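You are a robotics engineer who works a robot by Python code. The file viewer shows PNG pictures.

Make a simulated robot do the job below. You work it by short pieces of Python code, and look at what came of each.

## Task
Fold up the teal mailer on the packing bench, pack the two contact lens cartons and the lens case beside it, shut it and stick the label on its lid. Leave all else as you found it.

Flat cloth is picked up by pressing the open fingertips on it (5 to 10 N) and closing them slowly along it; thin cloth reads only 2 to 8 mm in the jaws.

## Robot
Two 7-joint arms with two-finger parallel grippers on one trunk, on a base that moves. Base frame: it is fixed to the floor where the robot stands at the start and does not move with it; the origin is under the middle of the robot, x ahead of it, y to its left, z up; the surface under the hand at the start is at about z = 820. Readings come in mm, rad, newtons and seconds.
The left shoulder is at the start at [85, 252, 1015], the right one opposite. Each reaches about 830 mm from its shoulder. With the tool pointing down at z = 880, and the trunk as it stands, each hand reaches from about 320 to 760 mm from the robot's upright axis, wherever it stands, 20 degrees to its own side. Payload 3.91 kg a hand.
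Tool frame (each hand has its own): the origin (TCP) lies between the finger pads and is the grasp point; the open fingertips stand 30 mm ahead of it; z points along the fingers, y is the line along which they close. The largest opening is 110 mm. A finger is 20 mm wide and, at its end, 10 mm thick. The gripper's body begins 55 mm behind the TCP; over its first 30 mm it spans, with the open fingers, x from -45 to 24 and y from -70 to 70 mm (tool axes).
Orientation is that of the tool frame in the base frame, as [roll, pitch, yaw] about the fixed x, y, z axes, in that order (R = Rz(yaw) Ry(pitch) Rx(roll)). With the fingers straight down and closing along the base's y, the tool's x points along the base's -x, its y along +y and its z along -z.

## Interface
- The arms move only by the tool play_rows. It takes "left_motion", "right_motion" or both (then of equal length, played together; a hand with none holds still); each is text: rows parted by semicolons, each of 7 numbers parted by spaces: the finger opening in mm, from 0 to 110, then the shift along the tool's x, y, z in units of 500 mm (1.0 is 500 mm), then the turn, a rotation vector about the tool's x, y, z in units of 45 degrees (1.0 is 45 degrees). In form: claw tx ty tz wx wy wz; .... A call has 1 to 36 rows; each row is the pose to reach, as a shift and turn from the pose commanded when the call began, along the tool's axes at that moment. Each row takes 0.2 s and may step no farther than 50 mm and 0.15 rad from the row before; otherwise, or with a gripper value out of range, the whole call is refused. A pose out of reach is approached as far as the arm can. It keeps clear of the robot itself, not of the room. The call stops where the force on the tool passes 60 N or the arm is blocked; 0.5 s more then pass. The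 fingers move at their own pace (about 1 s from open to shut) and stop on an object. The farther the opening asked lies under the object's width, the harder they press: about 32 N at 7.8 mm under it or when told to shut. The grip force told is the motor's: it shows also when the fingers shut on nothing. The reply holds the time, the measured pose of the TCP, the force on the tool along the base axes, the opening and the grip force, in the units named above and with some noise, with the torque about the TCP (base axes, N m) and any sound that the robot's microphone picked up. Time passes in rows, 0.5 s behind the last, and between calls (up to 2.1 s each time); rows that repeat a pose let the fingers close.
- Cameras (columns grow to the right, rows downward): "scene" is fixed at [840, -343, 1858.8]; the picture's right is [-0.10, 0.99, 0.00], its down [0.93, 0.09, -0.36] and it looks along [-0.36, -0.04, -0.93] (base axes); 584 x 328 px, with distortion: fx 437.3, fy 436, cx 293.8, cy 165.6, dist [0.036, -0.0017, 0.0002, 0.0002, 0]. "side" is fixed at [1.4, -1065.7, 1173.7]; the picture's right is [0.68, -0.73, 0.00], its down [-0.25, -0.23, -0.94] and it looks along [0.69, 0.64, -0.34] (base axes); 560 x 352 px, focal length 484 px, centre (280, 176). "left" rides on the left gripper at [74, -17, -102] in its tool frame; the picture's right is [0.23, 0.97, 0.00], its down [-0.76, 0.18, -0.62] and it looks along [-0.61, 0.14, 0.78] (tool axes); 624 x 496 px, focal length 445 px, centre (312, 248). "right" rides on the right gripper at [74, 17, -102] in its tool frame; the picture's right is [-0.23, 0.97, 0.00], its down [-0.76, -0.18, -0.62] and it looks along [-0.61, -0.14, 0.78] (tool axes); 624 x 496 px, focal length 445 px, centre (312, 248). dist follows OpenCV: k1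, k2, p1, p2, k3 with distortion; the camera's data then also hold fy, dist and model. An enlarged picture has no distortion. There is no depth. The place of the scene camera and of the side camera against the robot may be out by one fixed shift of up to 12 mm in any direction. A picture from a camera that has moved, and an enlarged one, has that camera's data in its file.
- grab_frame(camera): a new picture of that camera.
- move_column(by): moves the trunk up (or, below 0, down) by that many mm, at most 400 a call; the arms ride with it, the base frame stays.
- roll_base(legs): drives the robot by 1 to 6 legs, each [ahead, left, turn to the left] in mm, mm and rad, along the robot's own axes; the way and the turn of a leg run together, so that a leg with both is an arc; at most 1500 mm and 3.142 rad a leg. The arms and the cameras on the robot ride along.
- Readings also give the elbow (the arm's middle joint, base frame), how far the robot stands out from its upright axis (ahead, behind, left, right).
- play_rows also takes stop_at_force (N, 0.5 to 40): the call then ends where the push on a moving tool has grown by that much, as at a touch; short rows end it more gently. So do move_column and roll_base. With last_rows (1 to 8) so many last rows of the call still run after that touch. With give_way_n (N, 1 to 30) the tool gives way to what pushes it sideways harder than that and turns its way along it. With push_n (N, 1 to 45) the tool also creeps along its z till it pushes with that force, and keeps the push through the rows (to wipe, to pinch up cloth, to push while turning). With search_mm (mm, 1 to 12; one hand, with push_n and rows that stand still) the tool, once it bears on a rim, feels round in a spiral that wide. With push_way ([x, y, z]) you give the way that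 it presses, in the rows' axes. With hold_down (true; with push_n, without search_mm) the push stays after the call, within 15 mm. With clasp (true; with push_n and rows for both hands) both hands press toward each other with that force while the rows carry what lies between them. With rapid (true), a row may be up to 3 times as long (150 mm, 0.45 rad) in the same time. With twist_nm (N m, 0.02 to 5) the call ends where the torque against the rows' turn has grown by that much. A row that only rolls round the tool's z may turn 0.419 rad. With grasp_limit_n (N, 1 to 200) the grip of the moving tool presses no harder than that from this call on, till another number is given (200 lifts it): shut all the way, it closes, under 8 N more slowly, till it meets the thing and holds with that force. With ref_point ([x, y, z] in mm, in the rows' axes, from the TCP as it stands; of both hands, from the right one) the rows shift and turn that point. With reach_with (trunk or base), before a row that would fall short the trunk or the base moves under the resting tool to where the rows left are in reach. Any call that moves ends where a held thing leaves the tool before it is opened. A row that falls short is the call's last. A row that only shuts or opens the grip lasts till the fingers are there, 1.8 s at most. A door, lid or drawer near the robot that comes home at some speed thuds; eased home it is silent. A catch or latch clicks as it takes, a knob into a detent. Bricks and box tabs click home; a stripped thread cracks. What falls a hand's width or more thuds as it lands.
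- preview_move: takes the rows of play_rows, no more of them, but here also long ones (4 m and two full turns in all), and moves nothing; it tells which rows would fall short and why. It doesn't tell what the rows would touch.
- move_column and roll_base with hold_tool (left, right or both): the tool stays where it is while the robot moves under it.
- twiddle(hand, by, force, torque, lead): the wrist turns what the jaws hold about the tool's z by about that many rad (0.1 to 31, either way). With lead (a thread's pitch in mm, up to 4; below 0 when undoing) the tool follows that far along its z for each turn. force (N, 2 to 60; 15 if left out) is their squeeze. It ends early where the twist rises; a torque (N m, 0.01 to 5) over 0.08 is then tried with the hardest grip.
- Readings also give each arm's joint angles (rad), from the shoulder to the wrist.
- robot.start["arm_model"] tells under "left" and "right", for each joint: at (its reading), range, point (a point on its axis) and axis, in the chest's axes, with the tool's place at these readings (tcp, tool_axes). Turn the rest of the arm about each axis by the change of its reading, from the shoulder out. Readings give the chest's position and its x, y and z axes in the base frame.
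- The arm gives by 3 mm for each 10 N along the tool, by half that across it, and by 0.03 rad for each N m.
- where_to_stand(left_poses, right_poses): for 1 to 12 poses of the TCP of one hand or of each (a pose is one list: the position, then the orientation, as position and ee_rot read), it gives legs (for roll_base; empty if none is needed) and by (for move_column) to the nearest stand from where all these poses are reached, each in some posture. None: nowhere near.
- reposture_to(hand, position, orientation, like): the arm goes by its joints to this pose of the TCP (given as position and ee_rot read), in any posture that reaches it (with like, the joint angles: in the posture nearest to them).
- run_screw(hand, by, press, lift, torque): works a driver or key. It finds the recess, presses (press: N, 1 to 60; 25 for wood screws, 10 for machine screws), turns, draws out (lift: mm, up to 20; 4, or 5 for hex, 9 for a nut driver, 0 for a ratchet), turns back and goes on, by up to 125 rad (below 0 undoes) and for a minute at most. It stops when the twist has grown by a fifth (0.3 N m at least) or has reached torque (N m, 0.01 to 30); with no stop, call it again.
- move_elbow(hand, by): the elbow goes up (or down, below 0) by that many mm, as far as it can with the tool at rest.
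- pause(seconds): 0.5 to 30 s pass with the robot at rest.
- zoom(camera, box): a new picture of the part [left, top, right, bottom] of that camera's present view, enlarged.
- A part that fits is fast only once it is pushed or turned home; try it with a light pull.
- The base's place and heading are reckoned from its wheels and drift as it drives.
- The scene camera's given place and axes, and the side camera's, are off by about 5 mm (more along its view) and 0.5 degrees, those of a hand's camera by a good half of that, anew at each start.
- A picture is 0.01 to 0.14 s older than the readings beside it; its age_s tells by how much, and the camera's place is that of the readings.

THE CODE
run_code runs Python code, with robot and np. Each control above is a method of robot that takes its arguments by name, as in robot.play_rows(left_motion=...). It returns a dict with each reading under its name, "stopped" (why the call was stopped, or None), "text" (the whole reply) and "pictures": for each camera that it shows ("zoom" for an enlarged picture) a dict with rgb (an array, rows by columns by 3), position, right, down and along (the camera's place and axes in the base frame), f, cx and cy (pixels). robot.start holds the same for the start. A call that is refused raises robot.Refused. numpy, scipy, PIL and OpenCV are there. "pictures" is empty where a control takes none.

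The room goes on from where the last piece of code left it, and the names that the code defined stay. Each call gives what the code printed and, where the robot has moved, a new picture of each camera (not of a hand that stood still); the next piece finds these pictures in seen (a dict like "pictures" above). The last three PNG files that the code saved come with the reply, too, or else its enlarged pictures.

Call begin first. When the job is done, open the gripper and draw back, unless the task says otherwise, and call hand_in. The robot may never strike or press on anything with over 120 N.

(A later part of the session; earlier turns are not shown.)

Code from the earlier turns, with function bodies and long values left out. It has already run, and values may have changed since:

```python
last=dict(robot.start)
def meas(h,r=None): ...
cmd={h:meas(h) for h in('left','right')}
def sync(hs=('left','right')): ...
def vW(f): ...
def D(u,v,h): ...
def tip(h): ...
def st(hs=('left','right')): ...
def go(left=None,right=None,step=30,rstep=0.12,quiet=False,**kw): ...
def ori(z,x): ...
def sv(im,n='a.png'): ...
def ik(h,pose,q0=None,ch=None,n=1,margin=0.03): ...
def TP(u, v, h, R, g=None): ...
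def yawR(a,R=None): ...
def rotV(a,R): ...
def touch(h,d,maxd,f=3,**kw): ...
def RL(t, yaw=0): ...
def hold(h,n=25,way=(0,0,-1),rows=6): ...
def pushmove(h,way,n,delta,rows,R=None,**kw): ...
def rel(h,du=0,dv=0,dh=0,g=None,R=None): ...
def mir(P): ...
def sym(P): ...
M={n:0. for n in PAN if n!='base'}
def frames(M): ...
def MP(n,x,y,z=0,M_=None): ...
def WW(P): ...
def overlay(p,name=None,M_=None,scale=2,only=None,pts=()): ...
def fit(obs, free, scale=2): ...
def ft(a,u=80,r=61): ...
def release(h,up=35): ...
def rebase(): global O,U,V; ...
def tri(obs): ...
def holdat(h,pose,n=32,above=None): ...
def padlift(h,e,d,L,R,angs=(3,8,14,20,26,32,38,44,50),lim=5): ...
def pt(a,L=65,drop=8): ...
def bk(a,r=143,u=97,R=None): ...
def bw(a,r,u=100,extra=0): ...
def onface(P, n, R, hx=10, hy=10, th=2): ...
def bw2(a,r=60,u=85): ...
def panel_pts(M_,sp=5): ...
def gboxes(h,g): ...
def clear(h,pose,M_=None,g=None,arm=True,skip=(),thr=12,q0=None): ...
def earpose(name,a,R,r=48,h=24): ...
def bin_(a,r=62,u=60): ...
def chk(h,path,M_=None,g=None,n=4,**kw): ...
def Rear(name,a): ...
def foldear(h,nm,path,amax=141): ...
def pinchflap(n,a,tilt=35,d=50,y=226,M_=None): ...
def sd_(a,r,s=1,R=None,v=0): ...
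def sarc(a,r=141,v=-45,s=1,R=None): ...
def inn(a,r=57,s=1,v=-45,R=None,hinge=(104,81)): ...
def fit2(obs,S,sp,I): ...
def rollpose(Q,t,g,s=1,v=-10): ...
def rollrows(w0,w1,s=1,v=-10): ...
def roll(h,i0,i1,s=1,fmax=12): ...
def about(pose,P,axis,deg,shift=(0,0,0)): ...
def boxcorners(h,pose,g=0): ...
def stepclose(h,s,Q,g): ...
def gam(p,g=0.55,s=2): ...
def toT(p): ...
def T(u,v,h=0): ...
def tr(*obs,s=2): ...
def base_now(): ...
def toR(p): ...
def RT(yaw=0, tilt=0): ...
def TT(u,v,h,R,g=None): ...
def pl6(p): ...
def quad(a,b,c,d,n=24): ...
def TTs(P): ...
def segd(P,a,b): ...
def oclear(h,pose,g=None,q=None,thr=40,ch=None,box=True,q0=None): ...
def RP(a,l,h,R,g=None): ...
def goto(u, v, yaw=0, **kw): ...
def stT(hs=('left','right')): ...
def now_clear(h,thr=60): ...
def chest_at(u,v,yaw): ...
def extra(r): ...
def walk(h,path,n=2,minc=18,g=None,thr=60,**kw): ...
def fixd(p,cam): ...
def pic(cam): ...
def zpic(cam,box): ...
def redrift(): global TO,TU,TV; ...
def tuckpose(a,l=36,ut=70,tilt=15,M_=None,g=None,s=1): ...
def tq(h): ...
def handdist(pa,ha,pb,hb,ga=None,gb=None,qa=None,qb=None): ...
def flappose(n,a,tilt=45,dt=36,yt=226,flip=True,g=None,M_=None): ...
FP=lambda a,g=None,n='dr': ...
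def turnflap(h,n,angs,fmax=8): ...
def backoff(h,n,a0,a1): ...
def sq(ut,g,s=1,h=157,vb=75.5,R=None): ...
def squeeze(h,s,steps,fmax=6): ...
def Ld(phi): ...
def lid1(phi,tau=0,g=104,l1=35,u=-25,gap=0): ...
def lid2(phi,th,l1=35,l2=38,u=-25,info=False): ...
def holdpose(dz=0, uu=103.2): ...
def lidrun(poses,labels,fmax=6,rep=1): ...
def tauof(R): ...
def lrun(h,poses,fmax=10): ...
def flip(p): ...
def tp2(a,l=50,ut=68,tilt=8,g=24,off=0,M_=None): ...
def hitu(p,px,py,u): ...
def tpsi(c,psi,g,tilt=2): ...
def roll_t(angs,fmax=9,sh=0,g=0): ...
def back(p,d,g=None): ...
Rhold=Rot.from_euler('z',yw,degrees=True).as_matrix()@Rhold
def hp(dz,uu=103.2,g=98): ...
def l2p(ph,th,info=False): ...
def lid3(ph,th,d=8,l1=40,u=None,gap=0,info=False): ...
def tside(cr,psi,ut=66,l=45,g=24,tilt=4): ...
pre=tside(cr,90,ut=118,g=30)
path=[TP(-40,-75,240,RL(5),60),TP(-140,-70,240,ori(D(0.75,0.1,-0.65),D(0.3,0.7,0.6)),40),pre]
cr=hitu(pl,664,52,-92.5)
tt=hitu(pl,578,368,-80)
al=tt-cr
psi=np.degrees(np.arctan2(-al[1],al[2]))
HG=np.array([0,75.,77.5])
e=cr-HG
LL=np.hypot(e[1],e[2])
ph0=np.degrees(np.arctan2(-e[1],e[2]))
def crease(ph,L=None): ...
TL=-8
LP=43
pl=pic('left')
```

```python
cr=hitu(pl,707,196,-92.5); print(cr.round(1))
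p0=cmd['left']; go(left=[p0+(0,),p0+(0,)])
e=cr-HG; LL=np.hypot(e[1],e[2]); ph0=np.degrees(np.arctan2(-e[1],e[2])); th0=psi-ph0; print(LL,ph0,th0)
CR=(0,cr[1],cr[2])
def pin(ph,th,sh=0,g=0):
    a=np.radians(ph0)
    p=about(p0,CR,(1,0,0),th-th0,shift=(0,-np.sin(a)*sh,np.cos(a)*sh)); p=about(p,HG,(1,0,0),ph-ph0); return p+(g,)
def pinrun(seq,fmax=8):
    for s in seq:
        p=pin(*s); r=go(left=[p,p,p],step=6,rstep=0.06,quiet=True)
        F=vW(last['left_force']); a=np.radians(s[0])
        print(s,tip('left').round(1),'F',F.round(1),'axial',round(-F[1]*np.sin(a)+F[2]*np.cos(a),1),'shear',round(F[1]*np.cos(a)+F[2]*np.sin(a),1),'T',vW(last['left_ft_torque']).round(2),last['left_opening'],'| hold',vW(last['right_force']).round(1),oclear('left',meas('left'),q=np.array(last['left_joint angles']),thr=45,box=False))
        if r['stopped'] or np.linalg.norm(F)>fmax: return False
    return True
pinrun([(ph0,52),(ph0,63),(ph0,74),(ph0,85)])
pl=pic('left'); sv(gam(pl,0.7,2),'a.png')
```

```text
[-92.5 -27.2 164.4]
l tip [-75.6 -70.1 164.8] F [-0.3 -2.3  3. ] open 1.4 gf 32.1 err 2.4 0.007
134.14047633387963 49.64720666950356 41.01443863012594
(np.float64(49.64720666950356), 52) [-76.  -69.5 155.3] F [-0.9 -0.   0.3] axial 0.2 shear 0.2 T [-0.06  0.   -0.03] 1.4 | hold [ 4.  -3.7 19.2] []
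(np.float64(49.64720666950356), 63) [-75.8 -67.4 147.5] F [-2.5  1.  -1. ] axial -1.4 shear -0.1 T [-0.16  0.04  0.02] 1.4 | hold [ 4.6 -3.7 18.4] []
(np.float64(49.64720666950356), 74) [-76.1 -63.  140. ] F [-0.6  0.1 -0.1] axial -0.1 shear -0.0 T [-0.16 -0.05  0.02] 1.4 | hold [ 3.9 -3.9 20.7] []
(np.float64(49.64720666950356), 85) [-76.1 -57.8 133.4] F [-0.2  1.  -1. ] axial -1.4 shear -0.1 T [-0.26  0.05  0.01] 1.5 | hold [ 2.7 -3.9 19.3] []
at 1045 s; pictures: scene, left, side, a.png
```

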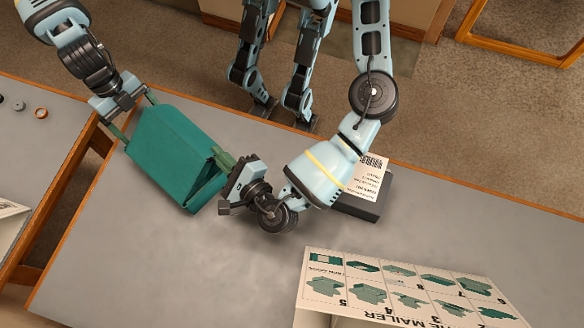

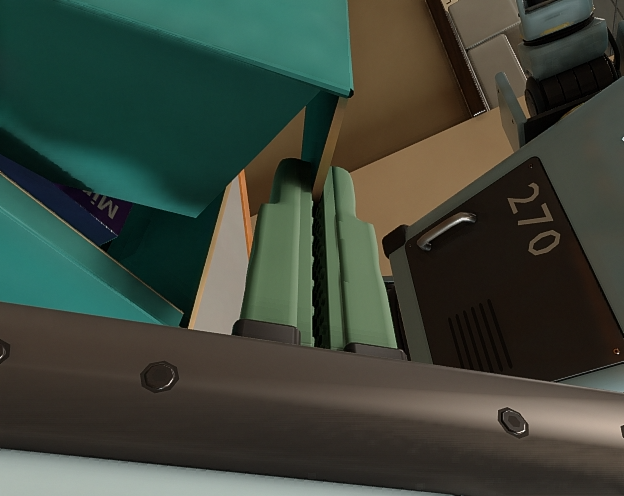

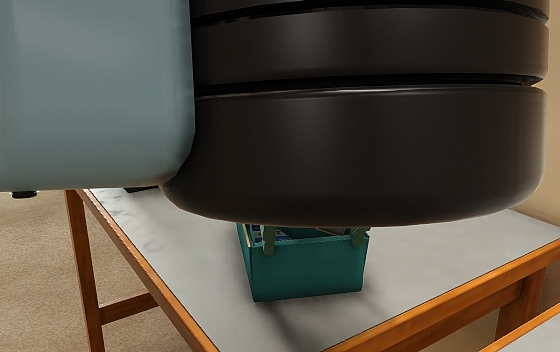

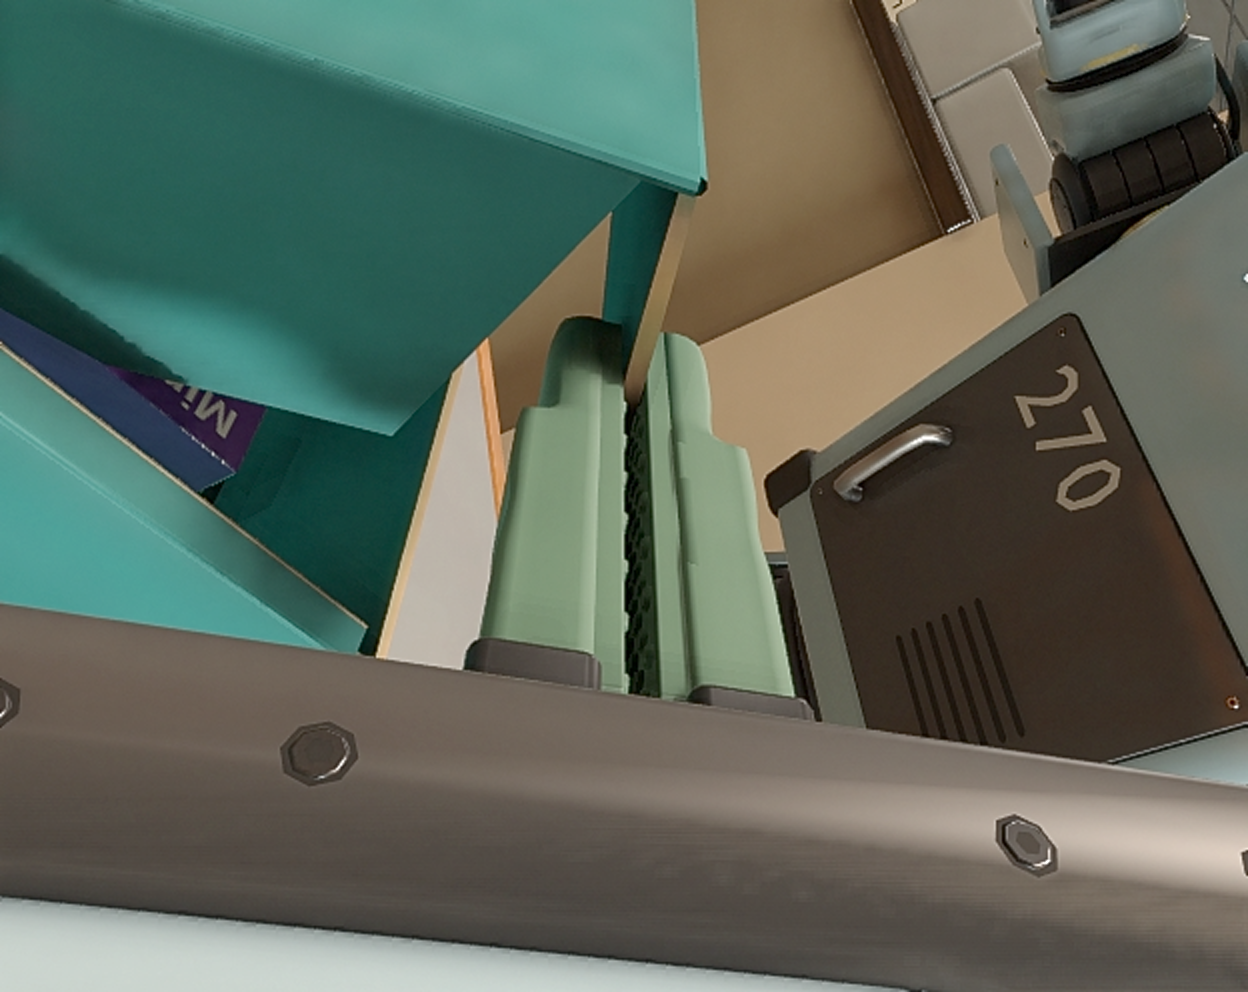

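```python
pinrun([(50,93,-0.5),(52,98,-0.5),(54,101,-0.5),(58,101,-0.5)],fmax=6)
pl=pic('left'); M.update(lid=Ld(58),tuck=101); sv(gam(pl,0.7,2),'a.png')
pc=zpic('scene',[140,110,260,210]); sv(gam(pc,0.6,2),'b.png')
ps=zpic('side',[200,190,320,280]); sv(gam(ps,0.6,2),'c.png')
```

```text
(50, 93, -0.5) [-75.7 -53.5 130.2] F [0.6 0.9 0.2] axial -0.6 shear 0.7 T [-0.23 -0.02  0.17] 1.5 | hold [ 3.5 -1.7 18.8] []
(52, 98, -0.5) [-74.5 -51.6 123.3] F [-0.7  0.7 -0.3] axial -0.7 shear 0.2 T [-0.21  0.01  0.09] 1.5 | hold [ 3.6 -1.2 20.5] []
(54, 101, -0.5) [-75.6 -51.9 117. ] F [ 0.3  1.7 -0.5] axial -1.6 shear 0.6 T [-0.21  0.01  0.07] 1.5 | hold [ 3.6 -1.2 19.1] []
(58, 101, -0.5) [-75.  -53.7 108.1] F [ 2.2  1.7 -0.4] axial -1.6 shear 0.6 T [-0.19 -0.25  0.17] 1.4 | hold [ 3.2 -1.6 19.2] []
at 1049 s; pictures: scene, left, side, a.png, b.png, c.png
```

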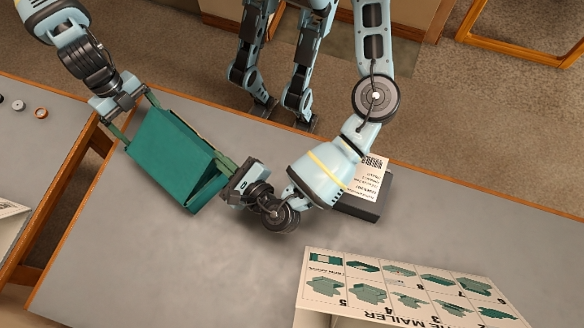

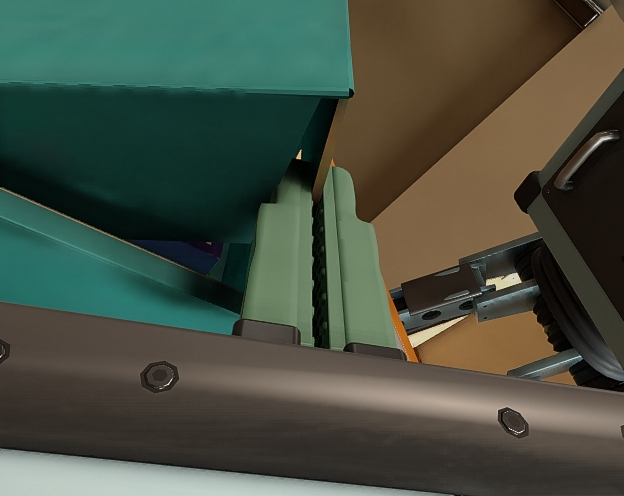

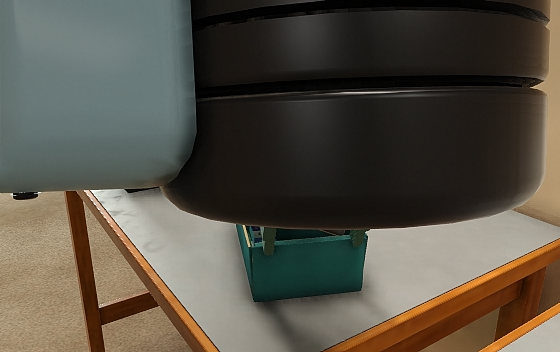

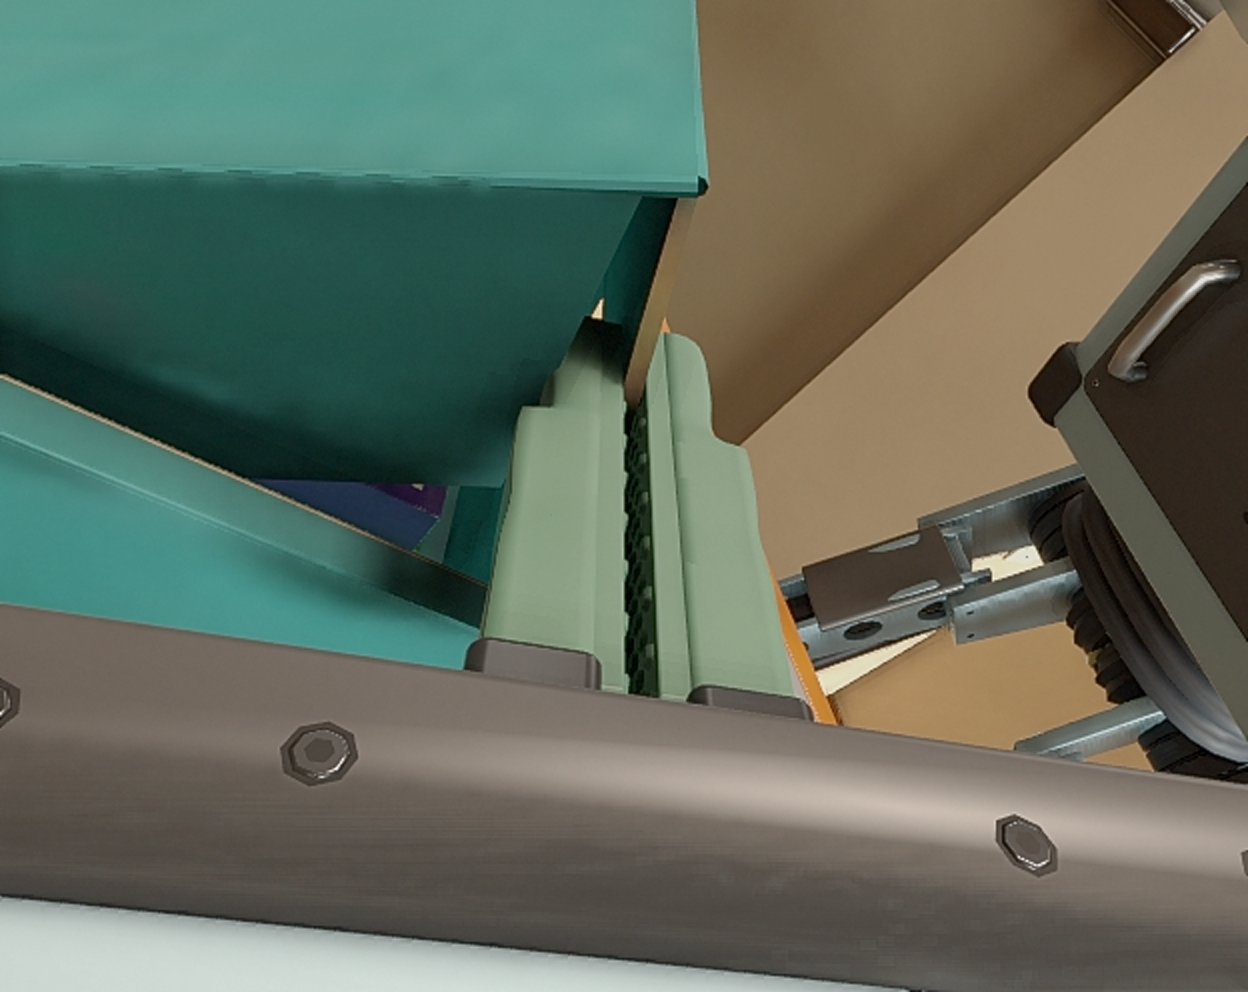

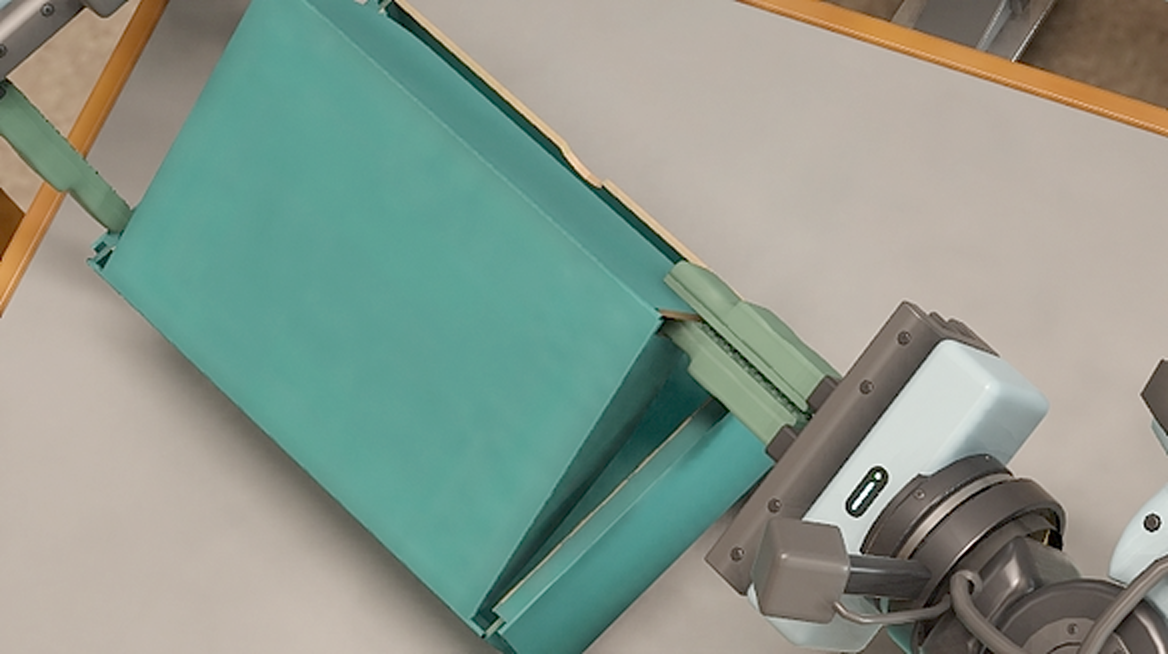

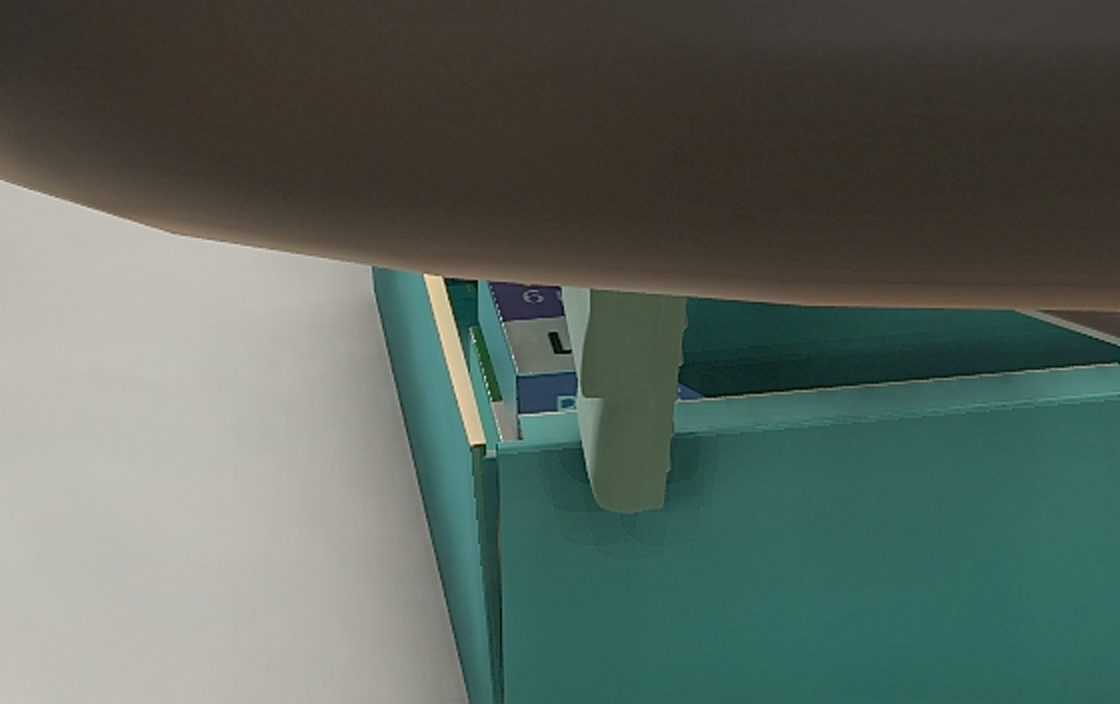

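```python
pinrun([(61,101,-0.8),(63,101,-0.8),(65,100.5,-0.8)],fmax=6)
pl=pic('left'); M.update(lid=Ld(65),tuck=100); sv(gam(pl,0.7,2),'a.png')
pc=zpic('scene',[130,90,260,210]); sv(gam(pc,0.6,2),'b.png')
ps=zpic('side',[200,190,320,280]); sv(gam(ps,0.6,2),'c.png')
```

```text
(61, 101, -0.8) [-76.1 -54.9 101.1] F [-3.2 -2.6  0.3] axial 2.4 shear -1.0 T [-0.12 -0.16  0.01] 1.4 | hold [ 4.2 -1.1 19. ] []
(63, 101, -0.8) [-76.6 -56.7  96.3] F [-4.6 -0.2 -0.7] axial -0.2 shear -0.7 T [-0.14 -0.05 -0.02] 1.4 | hold [ 3.3 -1.5 20.2] []
(65, 100.5, -0.8) [-75.3 -57.   91.9] F [-4.   0.6  0.5] axial -0.4 shear 0.7 T [-0.12 -0.06  0.03] 1.4 | hold [ 3.8 -1.  18.7] [(42, 'fore', 'disp')]
at 1052 s; pictures: scene, left, side, a.png, b.png, c.png
```

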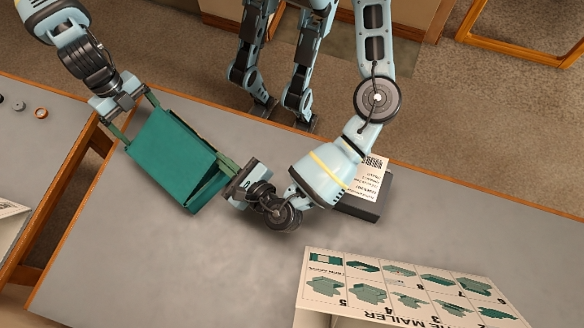

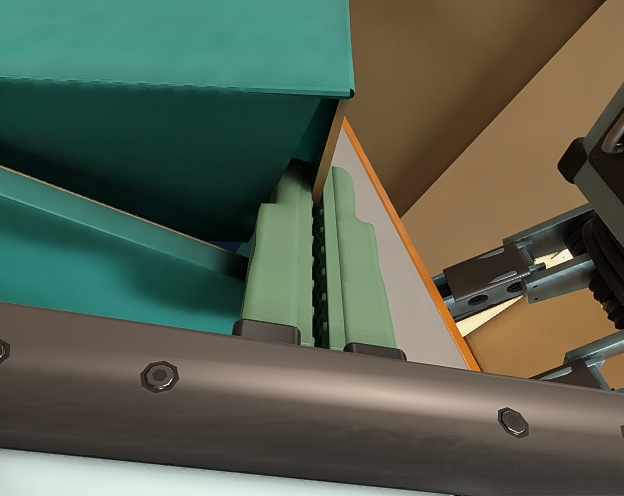

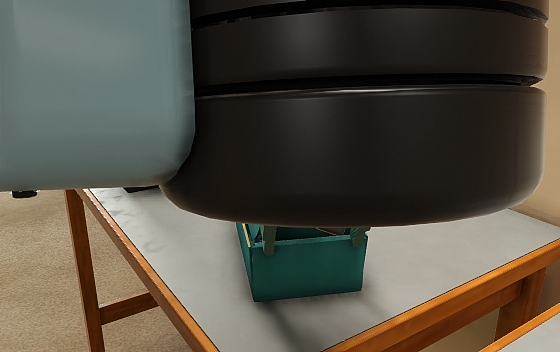

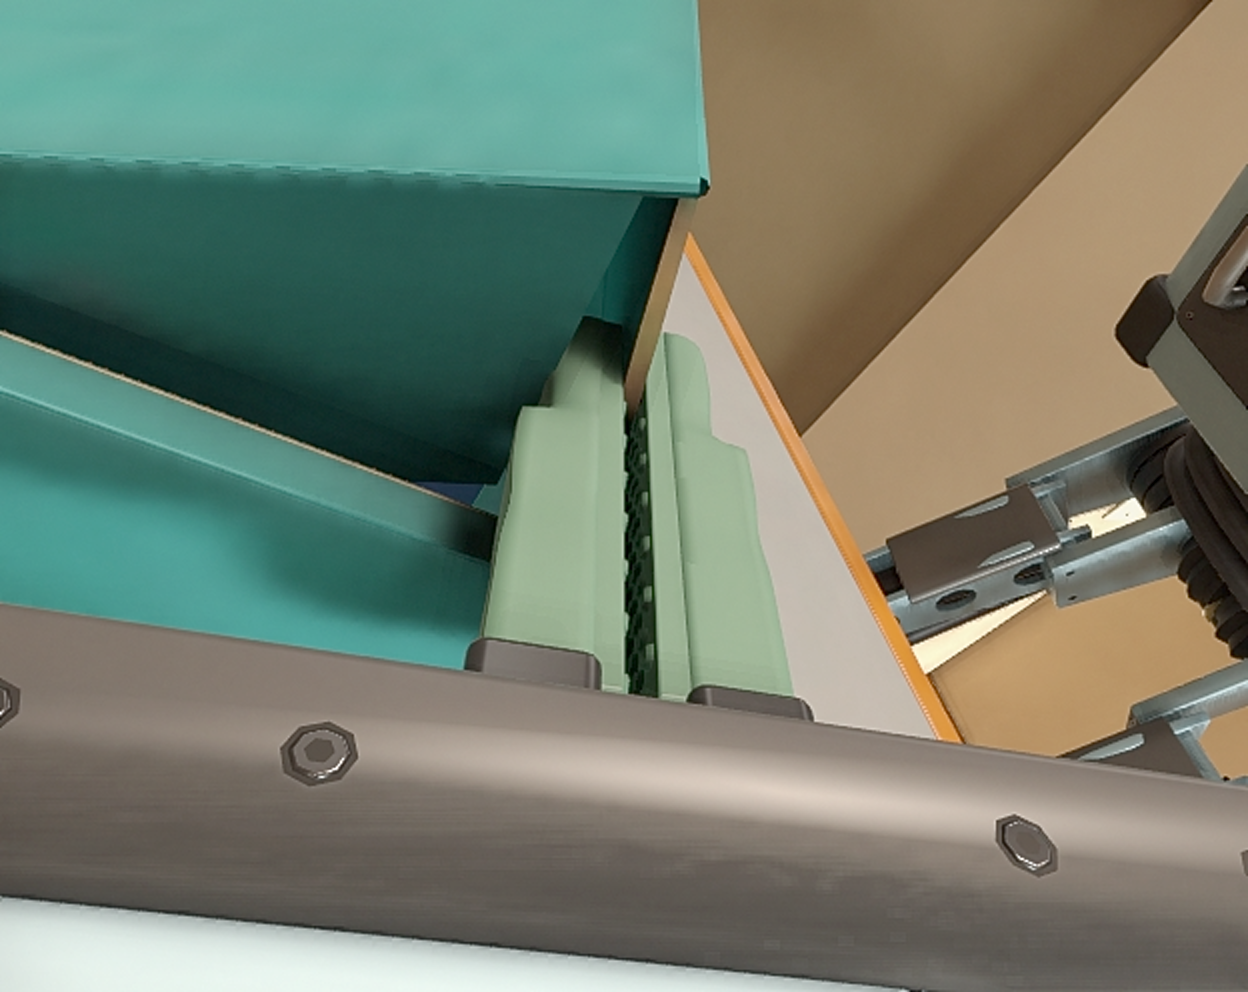

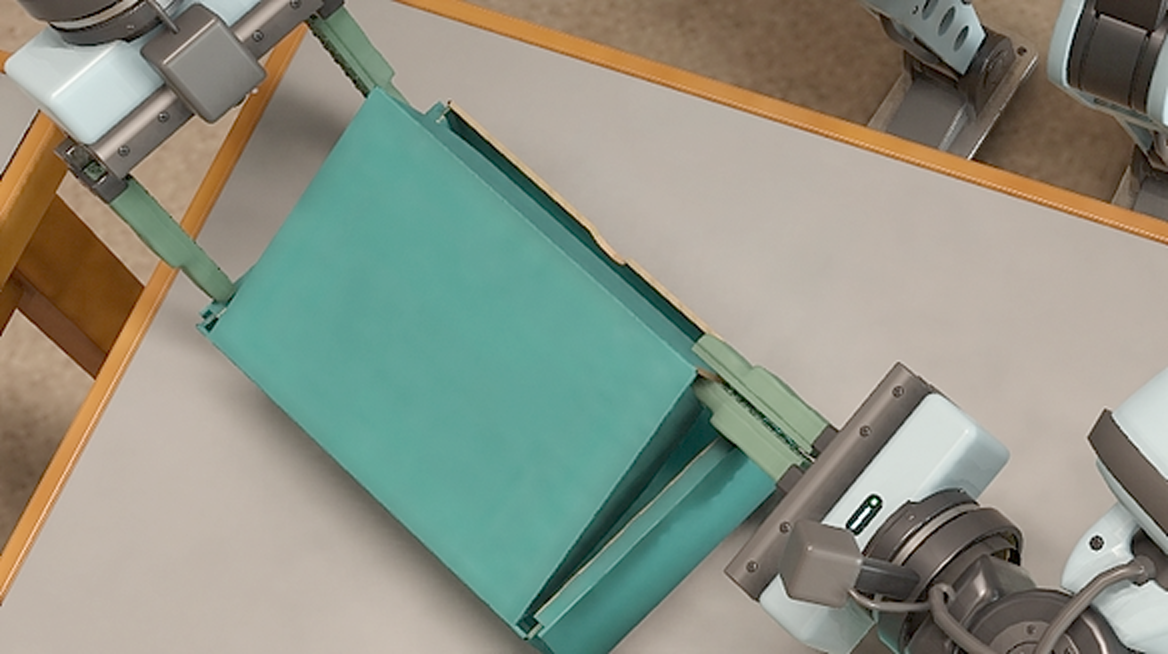

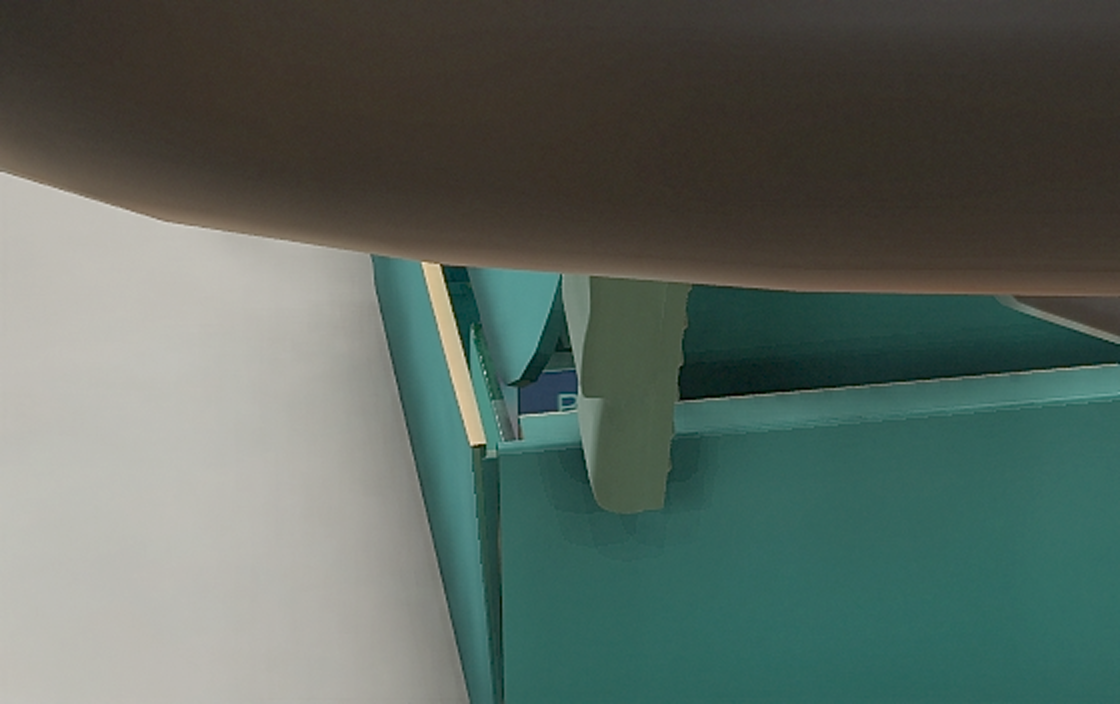

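```python
pinrun([(66.3,98.5,-0.8)],fmax=8)
M.update(lid=Ld(66.3),tuck=98.5)
r=go(right=[rel('right',0,0,7),rel('right',1,0,13),rel('right',8,0,22),rel('right',20,0,45),rel('right',25,0,100)],step=7)
print('left',vW(last['left_force']).round(1))
Rpush=yawR(15,rotV(-13,Rhold)); print(vW(Rpush[:,2]).round(2),vW(Rpush[:,0]).round(2),vW(Rpush[:,1]).round(2))
```

```text
(66.3, 98.5, -0.8) [-76.6 -59.6  90.6] F [-4.8 -0.5  1.2] axial 0.9 shear 0.9 T [-0.08 -0.12 -0.03] 1.4 | hold [ 3.9 -0.4 19.2] [(40, 'fore', 'disp')]
r tip [137.7   0.9 164.1] F [-0.1 -0.3  0.2] open 97.7 gf 0.1 err 1.4 0.002
left [0.  0.5 0.4]
[-0.17 -0.04 -0.98] [ 0.95  0.25 -0.17] [ 0.26 -0.97  0.  ]
at 1056 s; pictures: scene, right, left, side
```

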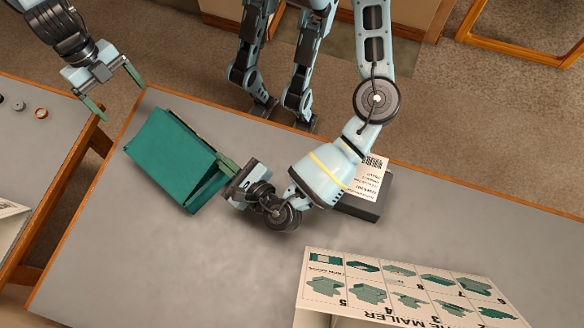

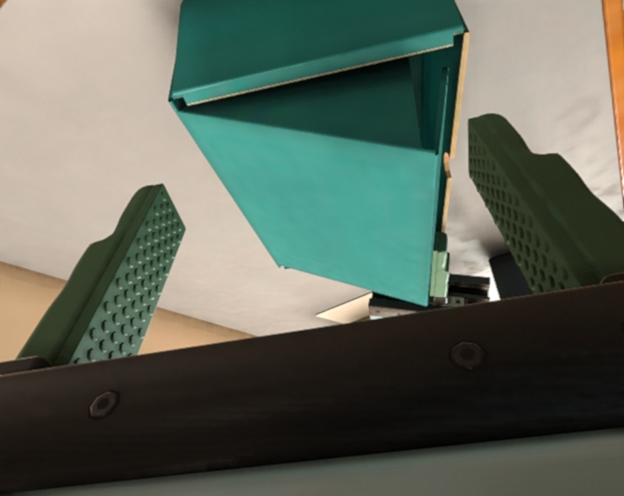

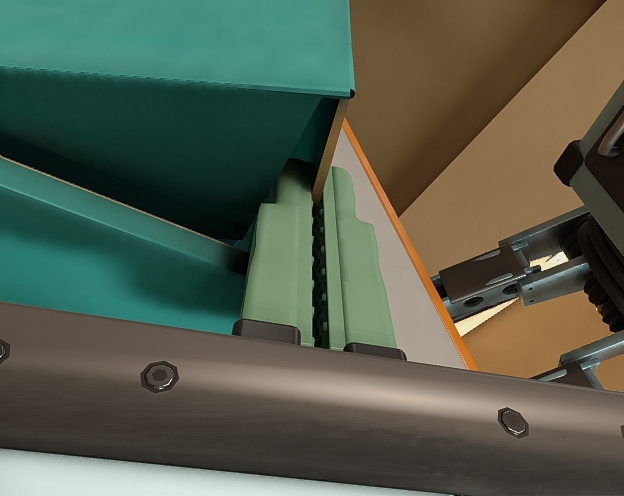

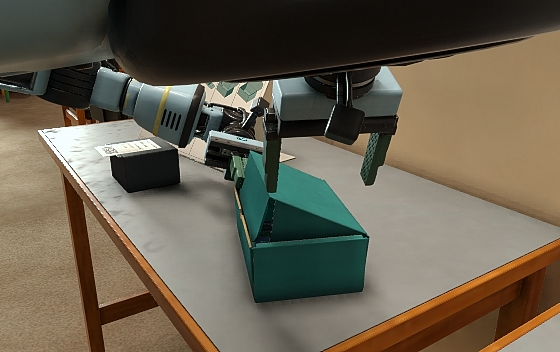

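```python
a=TP(25,-20,150,Rpush,3)
print(handdist(a,'right',meas('left'),'left',ga=3,qb=np.array(last['left_joint angles'])), np.round(ik('right',a[:2])[0][0],2), MP('lid',0,282-35,-2.3))
r=go(right=[TP(110,-10,172,Rpush,3),a],step=15)
r=go(right=[TP(25,-20,137,Rpush,3)],step=6)
r=touch('right',D(0,0,-1),16,f=1.8)
st()
```

```text
107 [ 2.21  0.16 -1.77  1.29 -1.25  1.31  2.66] [  0.         -15.95189311 119.64117585]
r tip [ 21.9 -19.8 146.7] F [-1.  -0.6  1.6] open 2.4 gf 0.1 err 4.6 0.002
r tip [ 22.7 -19.4 134.8] F [0.4 0.5 0.8] open 2.4 gf 0.0 err 3.3 0.002
  >> ["stopped in row 5 (right hand): the force on the tool changed by as much as was asked; the commanded pose now lies on the row's line, as far along as the tool got"]
STOPPED stopped in row 5 (right hand): the force on the tool changed by as much as was asked; the commanded pose now lies on the row's line, as far along as the tool got
r tip [ 23.2 -19.  127.7] F [ 0.4 -0.2  0.6] open 2.2 gf 0.1 err 0.0 0.000
l tip [-74.2 -57.8  88.1] F [ 0.6 -1.2  1.2] open 1.4 gf 32.4 err 3.0 0.021
r tip [ 23.2 -19.  127.7] F [ 0.4 -0.2  0.6] open 2.2 gf 0.1 err 0.0 0.000
at 1061 s; pictures: scene, right, side
```

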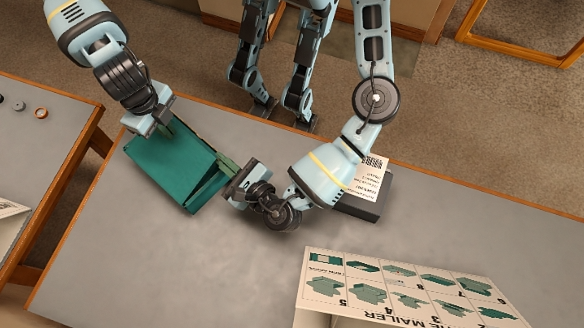

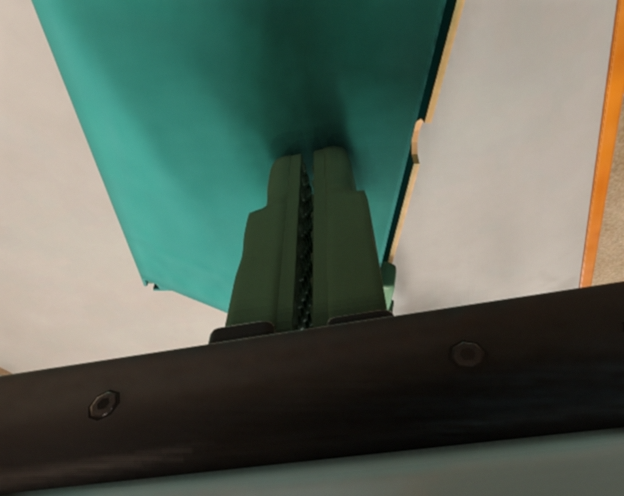

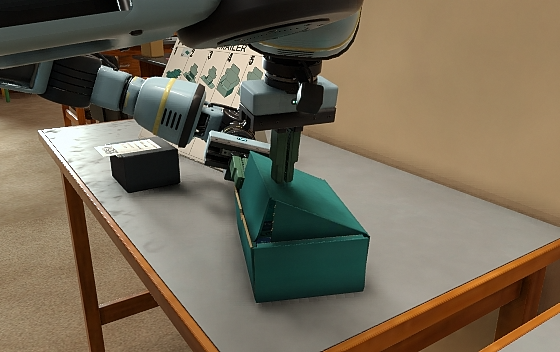

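```python
r=go(right=[rel('right',0,0,-1.5)]*2,step=2)
sync(['left'])
lrun('left',[rel('left',0,-2.6,1.2,g=9)],fmax=8)
lrun('left',[rel('left',0,0,0,g=9),rel('left',-10,0,1.5),rel('left',-24,0,4),rel('left',-45,-3,12)],fmax=6)
st()
pl=pic('left'); sv(gam(pl,0.7,2),'a.png')
ps=zpic('side',[200,140,400,310]); sv(gam(ps,0.6,2),'c.png')
```

```text
r tip [ 23.2 -20.4 128.5] F [-1.2  0.9  1.9] open 2.5 gf 0.1 err 2.7 0.002
[-74.3 -61.5  92.4] tau -16.2 F [-1.  -0.1  0.1] 9.9 [ 1.66  0.62 -1.61  0.99 -0.21  1.44 -1.63] | other [-1.3 -0.1 -0.2]
[-74.6 -61.4  92.7] tau -15.4 F [ 1.2 -0.   0. ] 9.9 [ 1.66  0.62 -1.61  0.99 -0.21  1.44 -1.63] | other [ 0.4 -1.2  1.4]
[-85.2 -60.9  91.7] tau -15.4 F [-0.1 -0.3 -0.2] 9.8 [ 1.66  0.62 -1.6   0.96 -0.21  1.47 -1.63] | other [-0.6 -0.9  1.3]
[-98.9 -60.7  96.3] tau -15.4 F [-0.2 -0.5 -0.4] 9.8 [ 1.66  0.63 -1.6   0.92 -0.22  1.52 -1.63] | other [ 0.7 -0.3 -0.7]
[-119.9  -63.7  103.1] tau -15.4 F [-0.3  0.9 -0.3] 9.8 [ 1.67  0.64 -1.59  0.89 -0.22  1.57 -1.62] | other [-0.4 -0.3  0.7]
l tip [-119.9  -63.7  103.1] F [-0.3  0.9 -0.3] open 9.8 gf 0.1 err 2.0 0.001
r tip [ 22.7 -19.5 127.1] F [-0.4 -0.3  0.7] open 2.3 gf 0.0 err 1.1 0.002
at 1066 s; pictures: scene, left, side, a.png, c.png
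```

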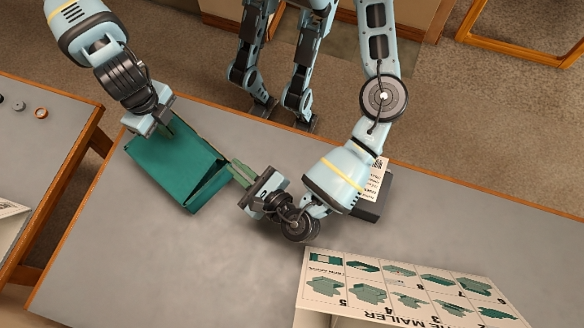

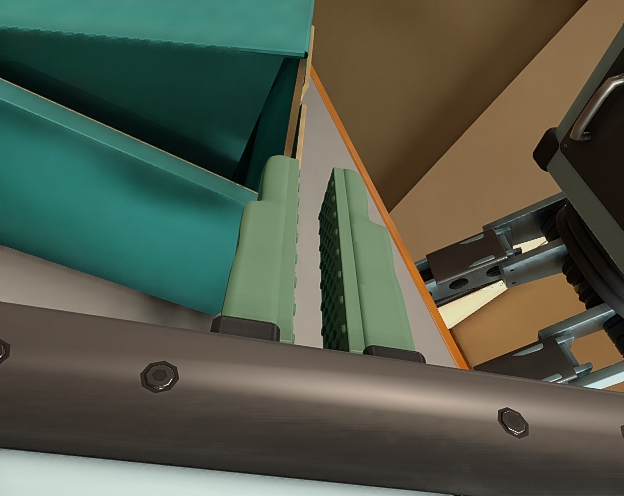

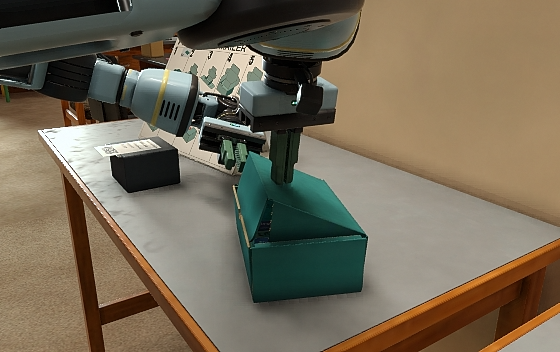

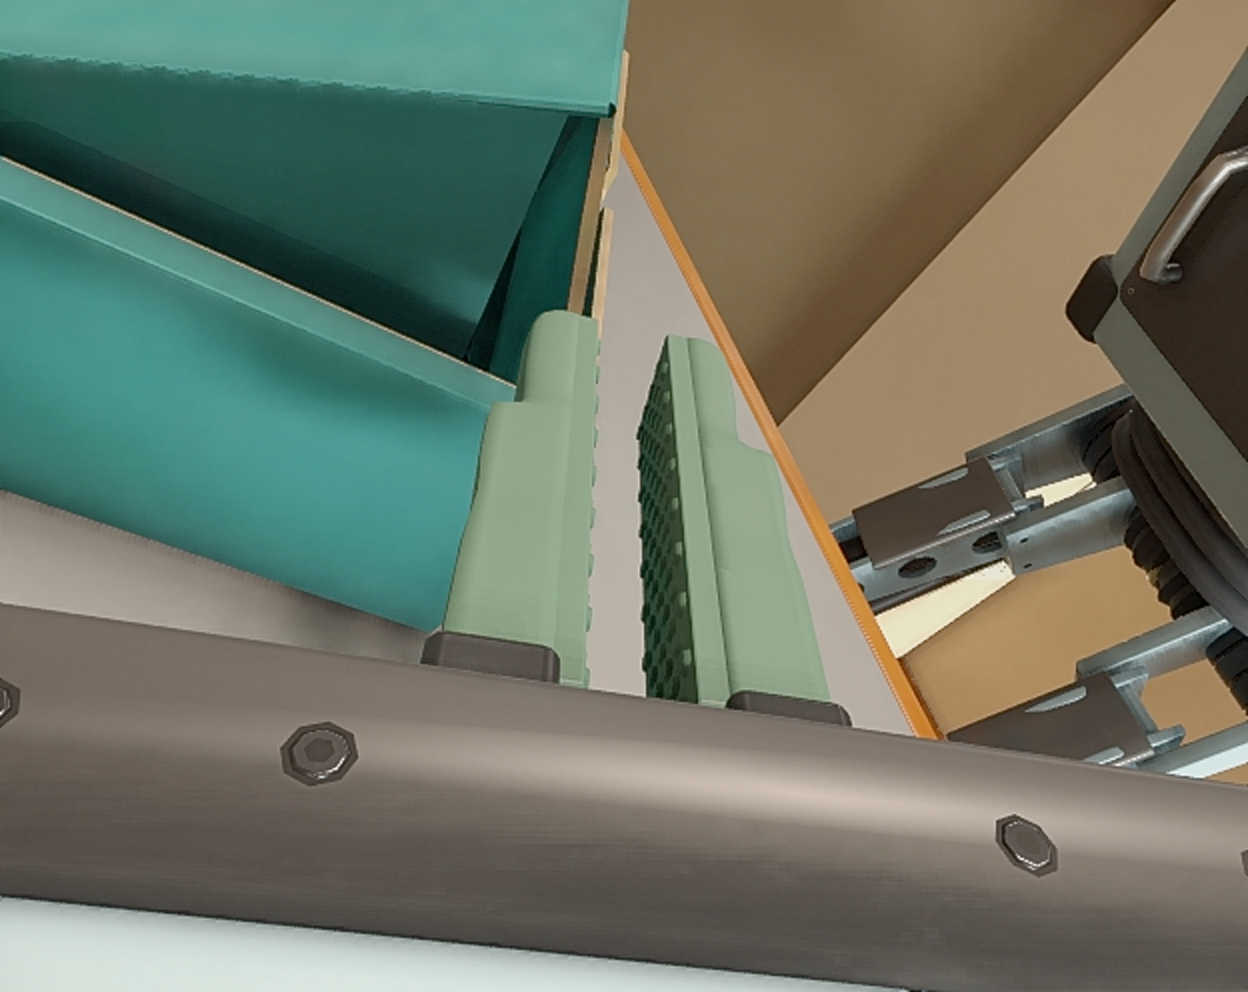

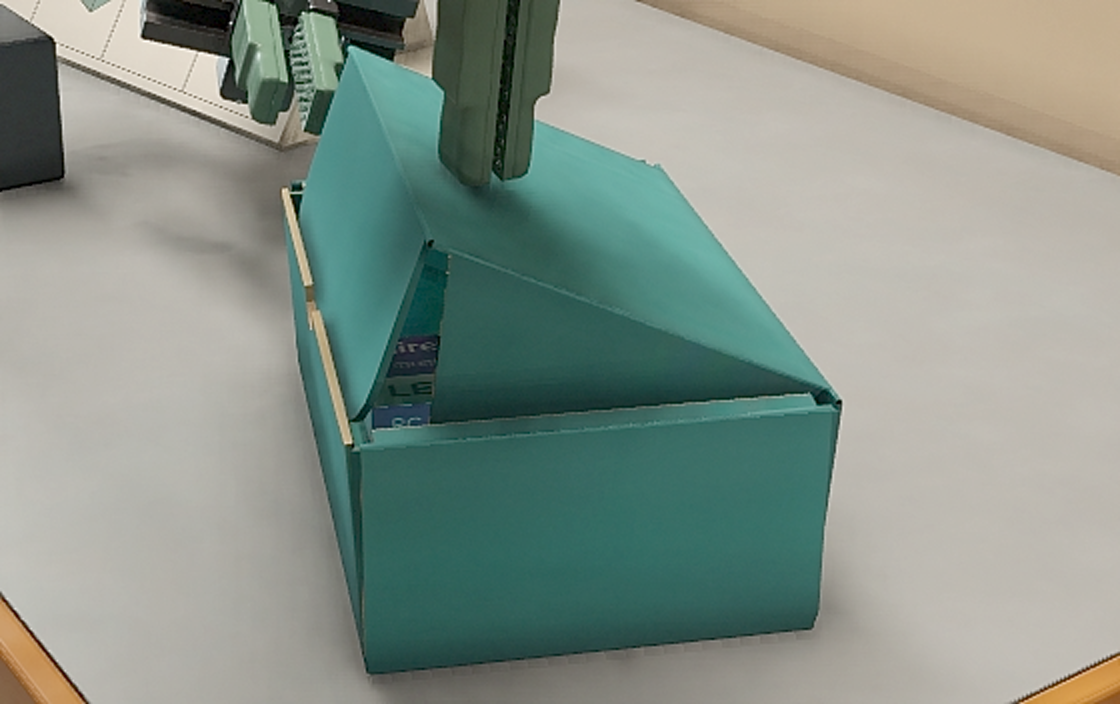

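```python
pR=cmd['right']; Cp=tip('right')+np.array([0,-10,-1.5])
def pushpose(dph):
    a=np.radians(dph); e=Cp-HG; e2=np.array([e[0],e[1]*np.cos(a)-e[2]*np.sin(a),e[1]*np.sin(a)+e[2]*np.cos(a)])
    return (pR[0]+D(*(e2-e)),pR[1])
def pushrun(seq,fmax=7):
    for d in seq:
        p=pushpose(d); r=go(right=[p,p,p],step=4,quiet=True)
        print(d,tip('right').round(1),'F',vW(last['right_force']).round(1))
        if r['stopped'] or np.linalg.norm(last['right_force'])>fmax: return False
    return True
pushrun([3,7,11,15])
ps=zpic('side',[200,140,400,310]); sv(gam(ps,0.6,2),'c.png')
pl=pic('left'); sv(gam(pl,0.7,2),'a.png')
```

```text
3 [ 24.2 -21.1 121.6] F [-0.3  0.3  2.2]
7 [ 24.7 -24.2 114.7] F [-0.4  1.2  2.9]
11 [ 24.8 -27.3 105.6] F [-1.6  0.4  1.9]
15 [ 24.  -29.   98.6] F [ 0.7 -0.5  2.5]
at 1070 s; pictures: scene, right, side, c.png, a.png
```

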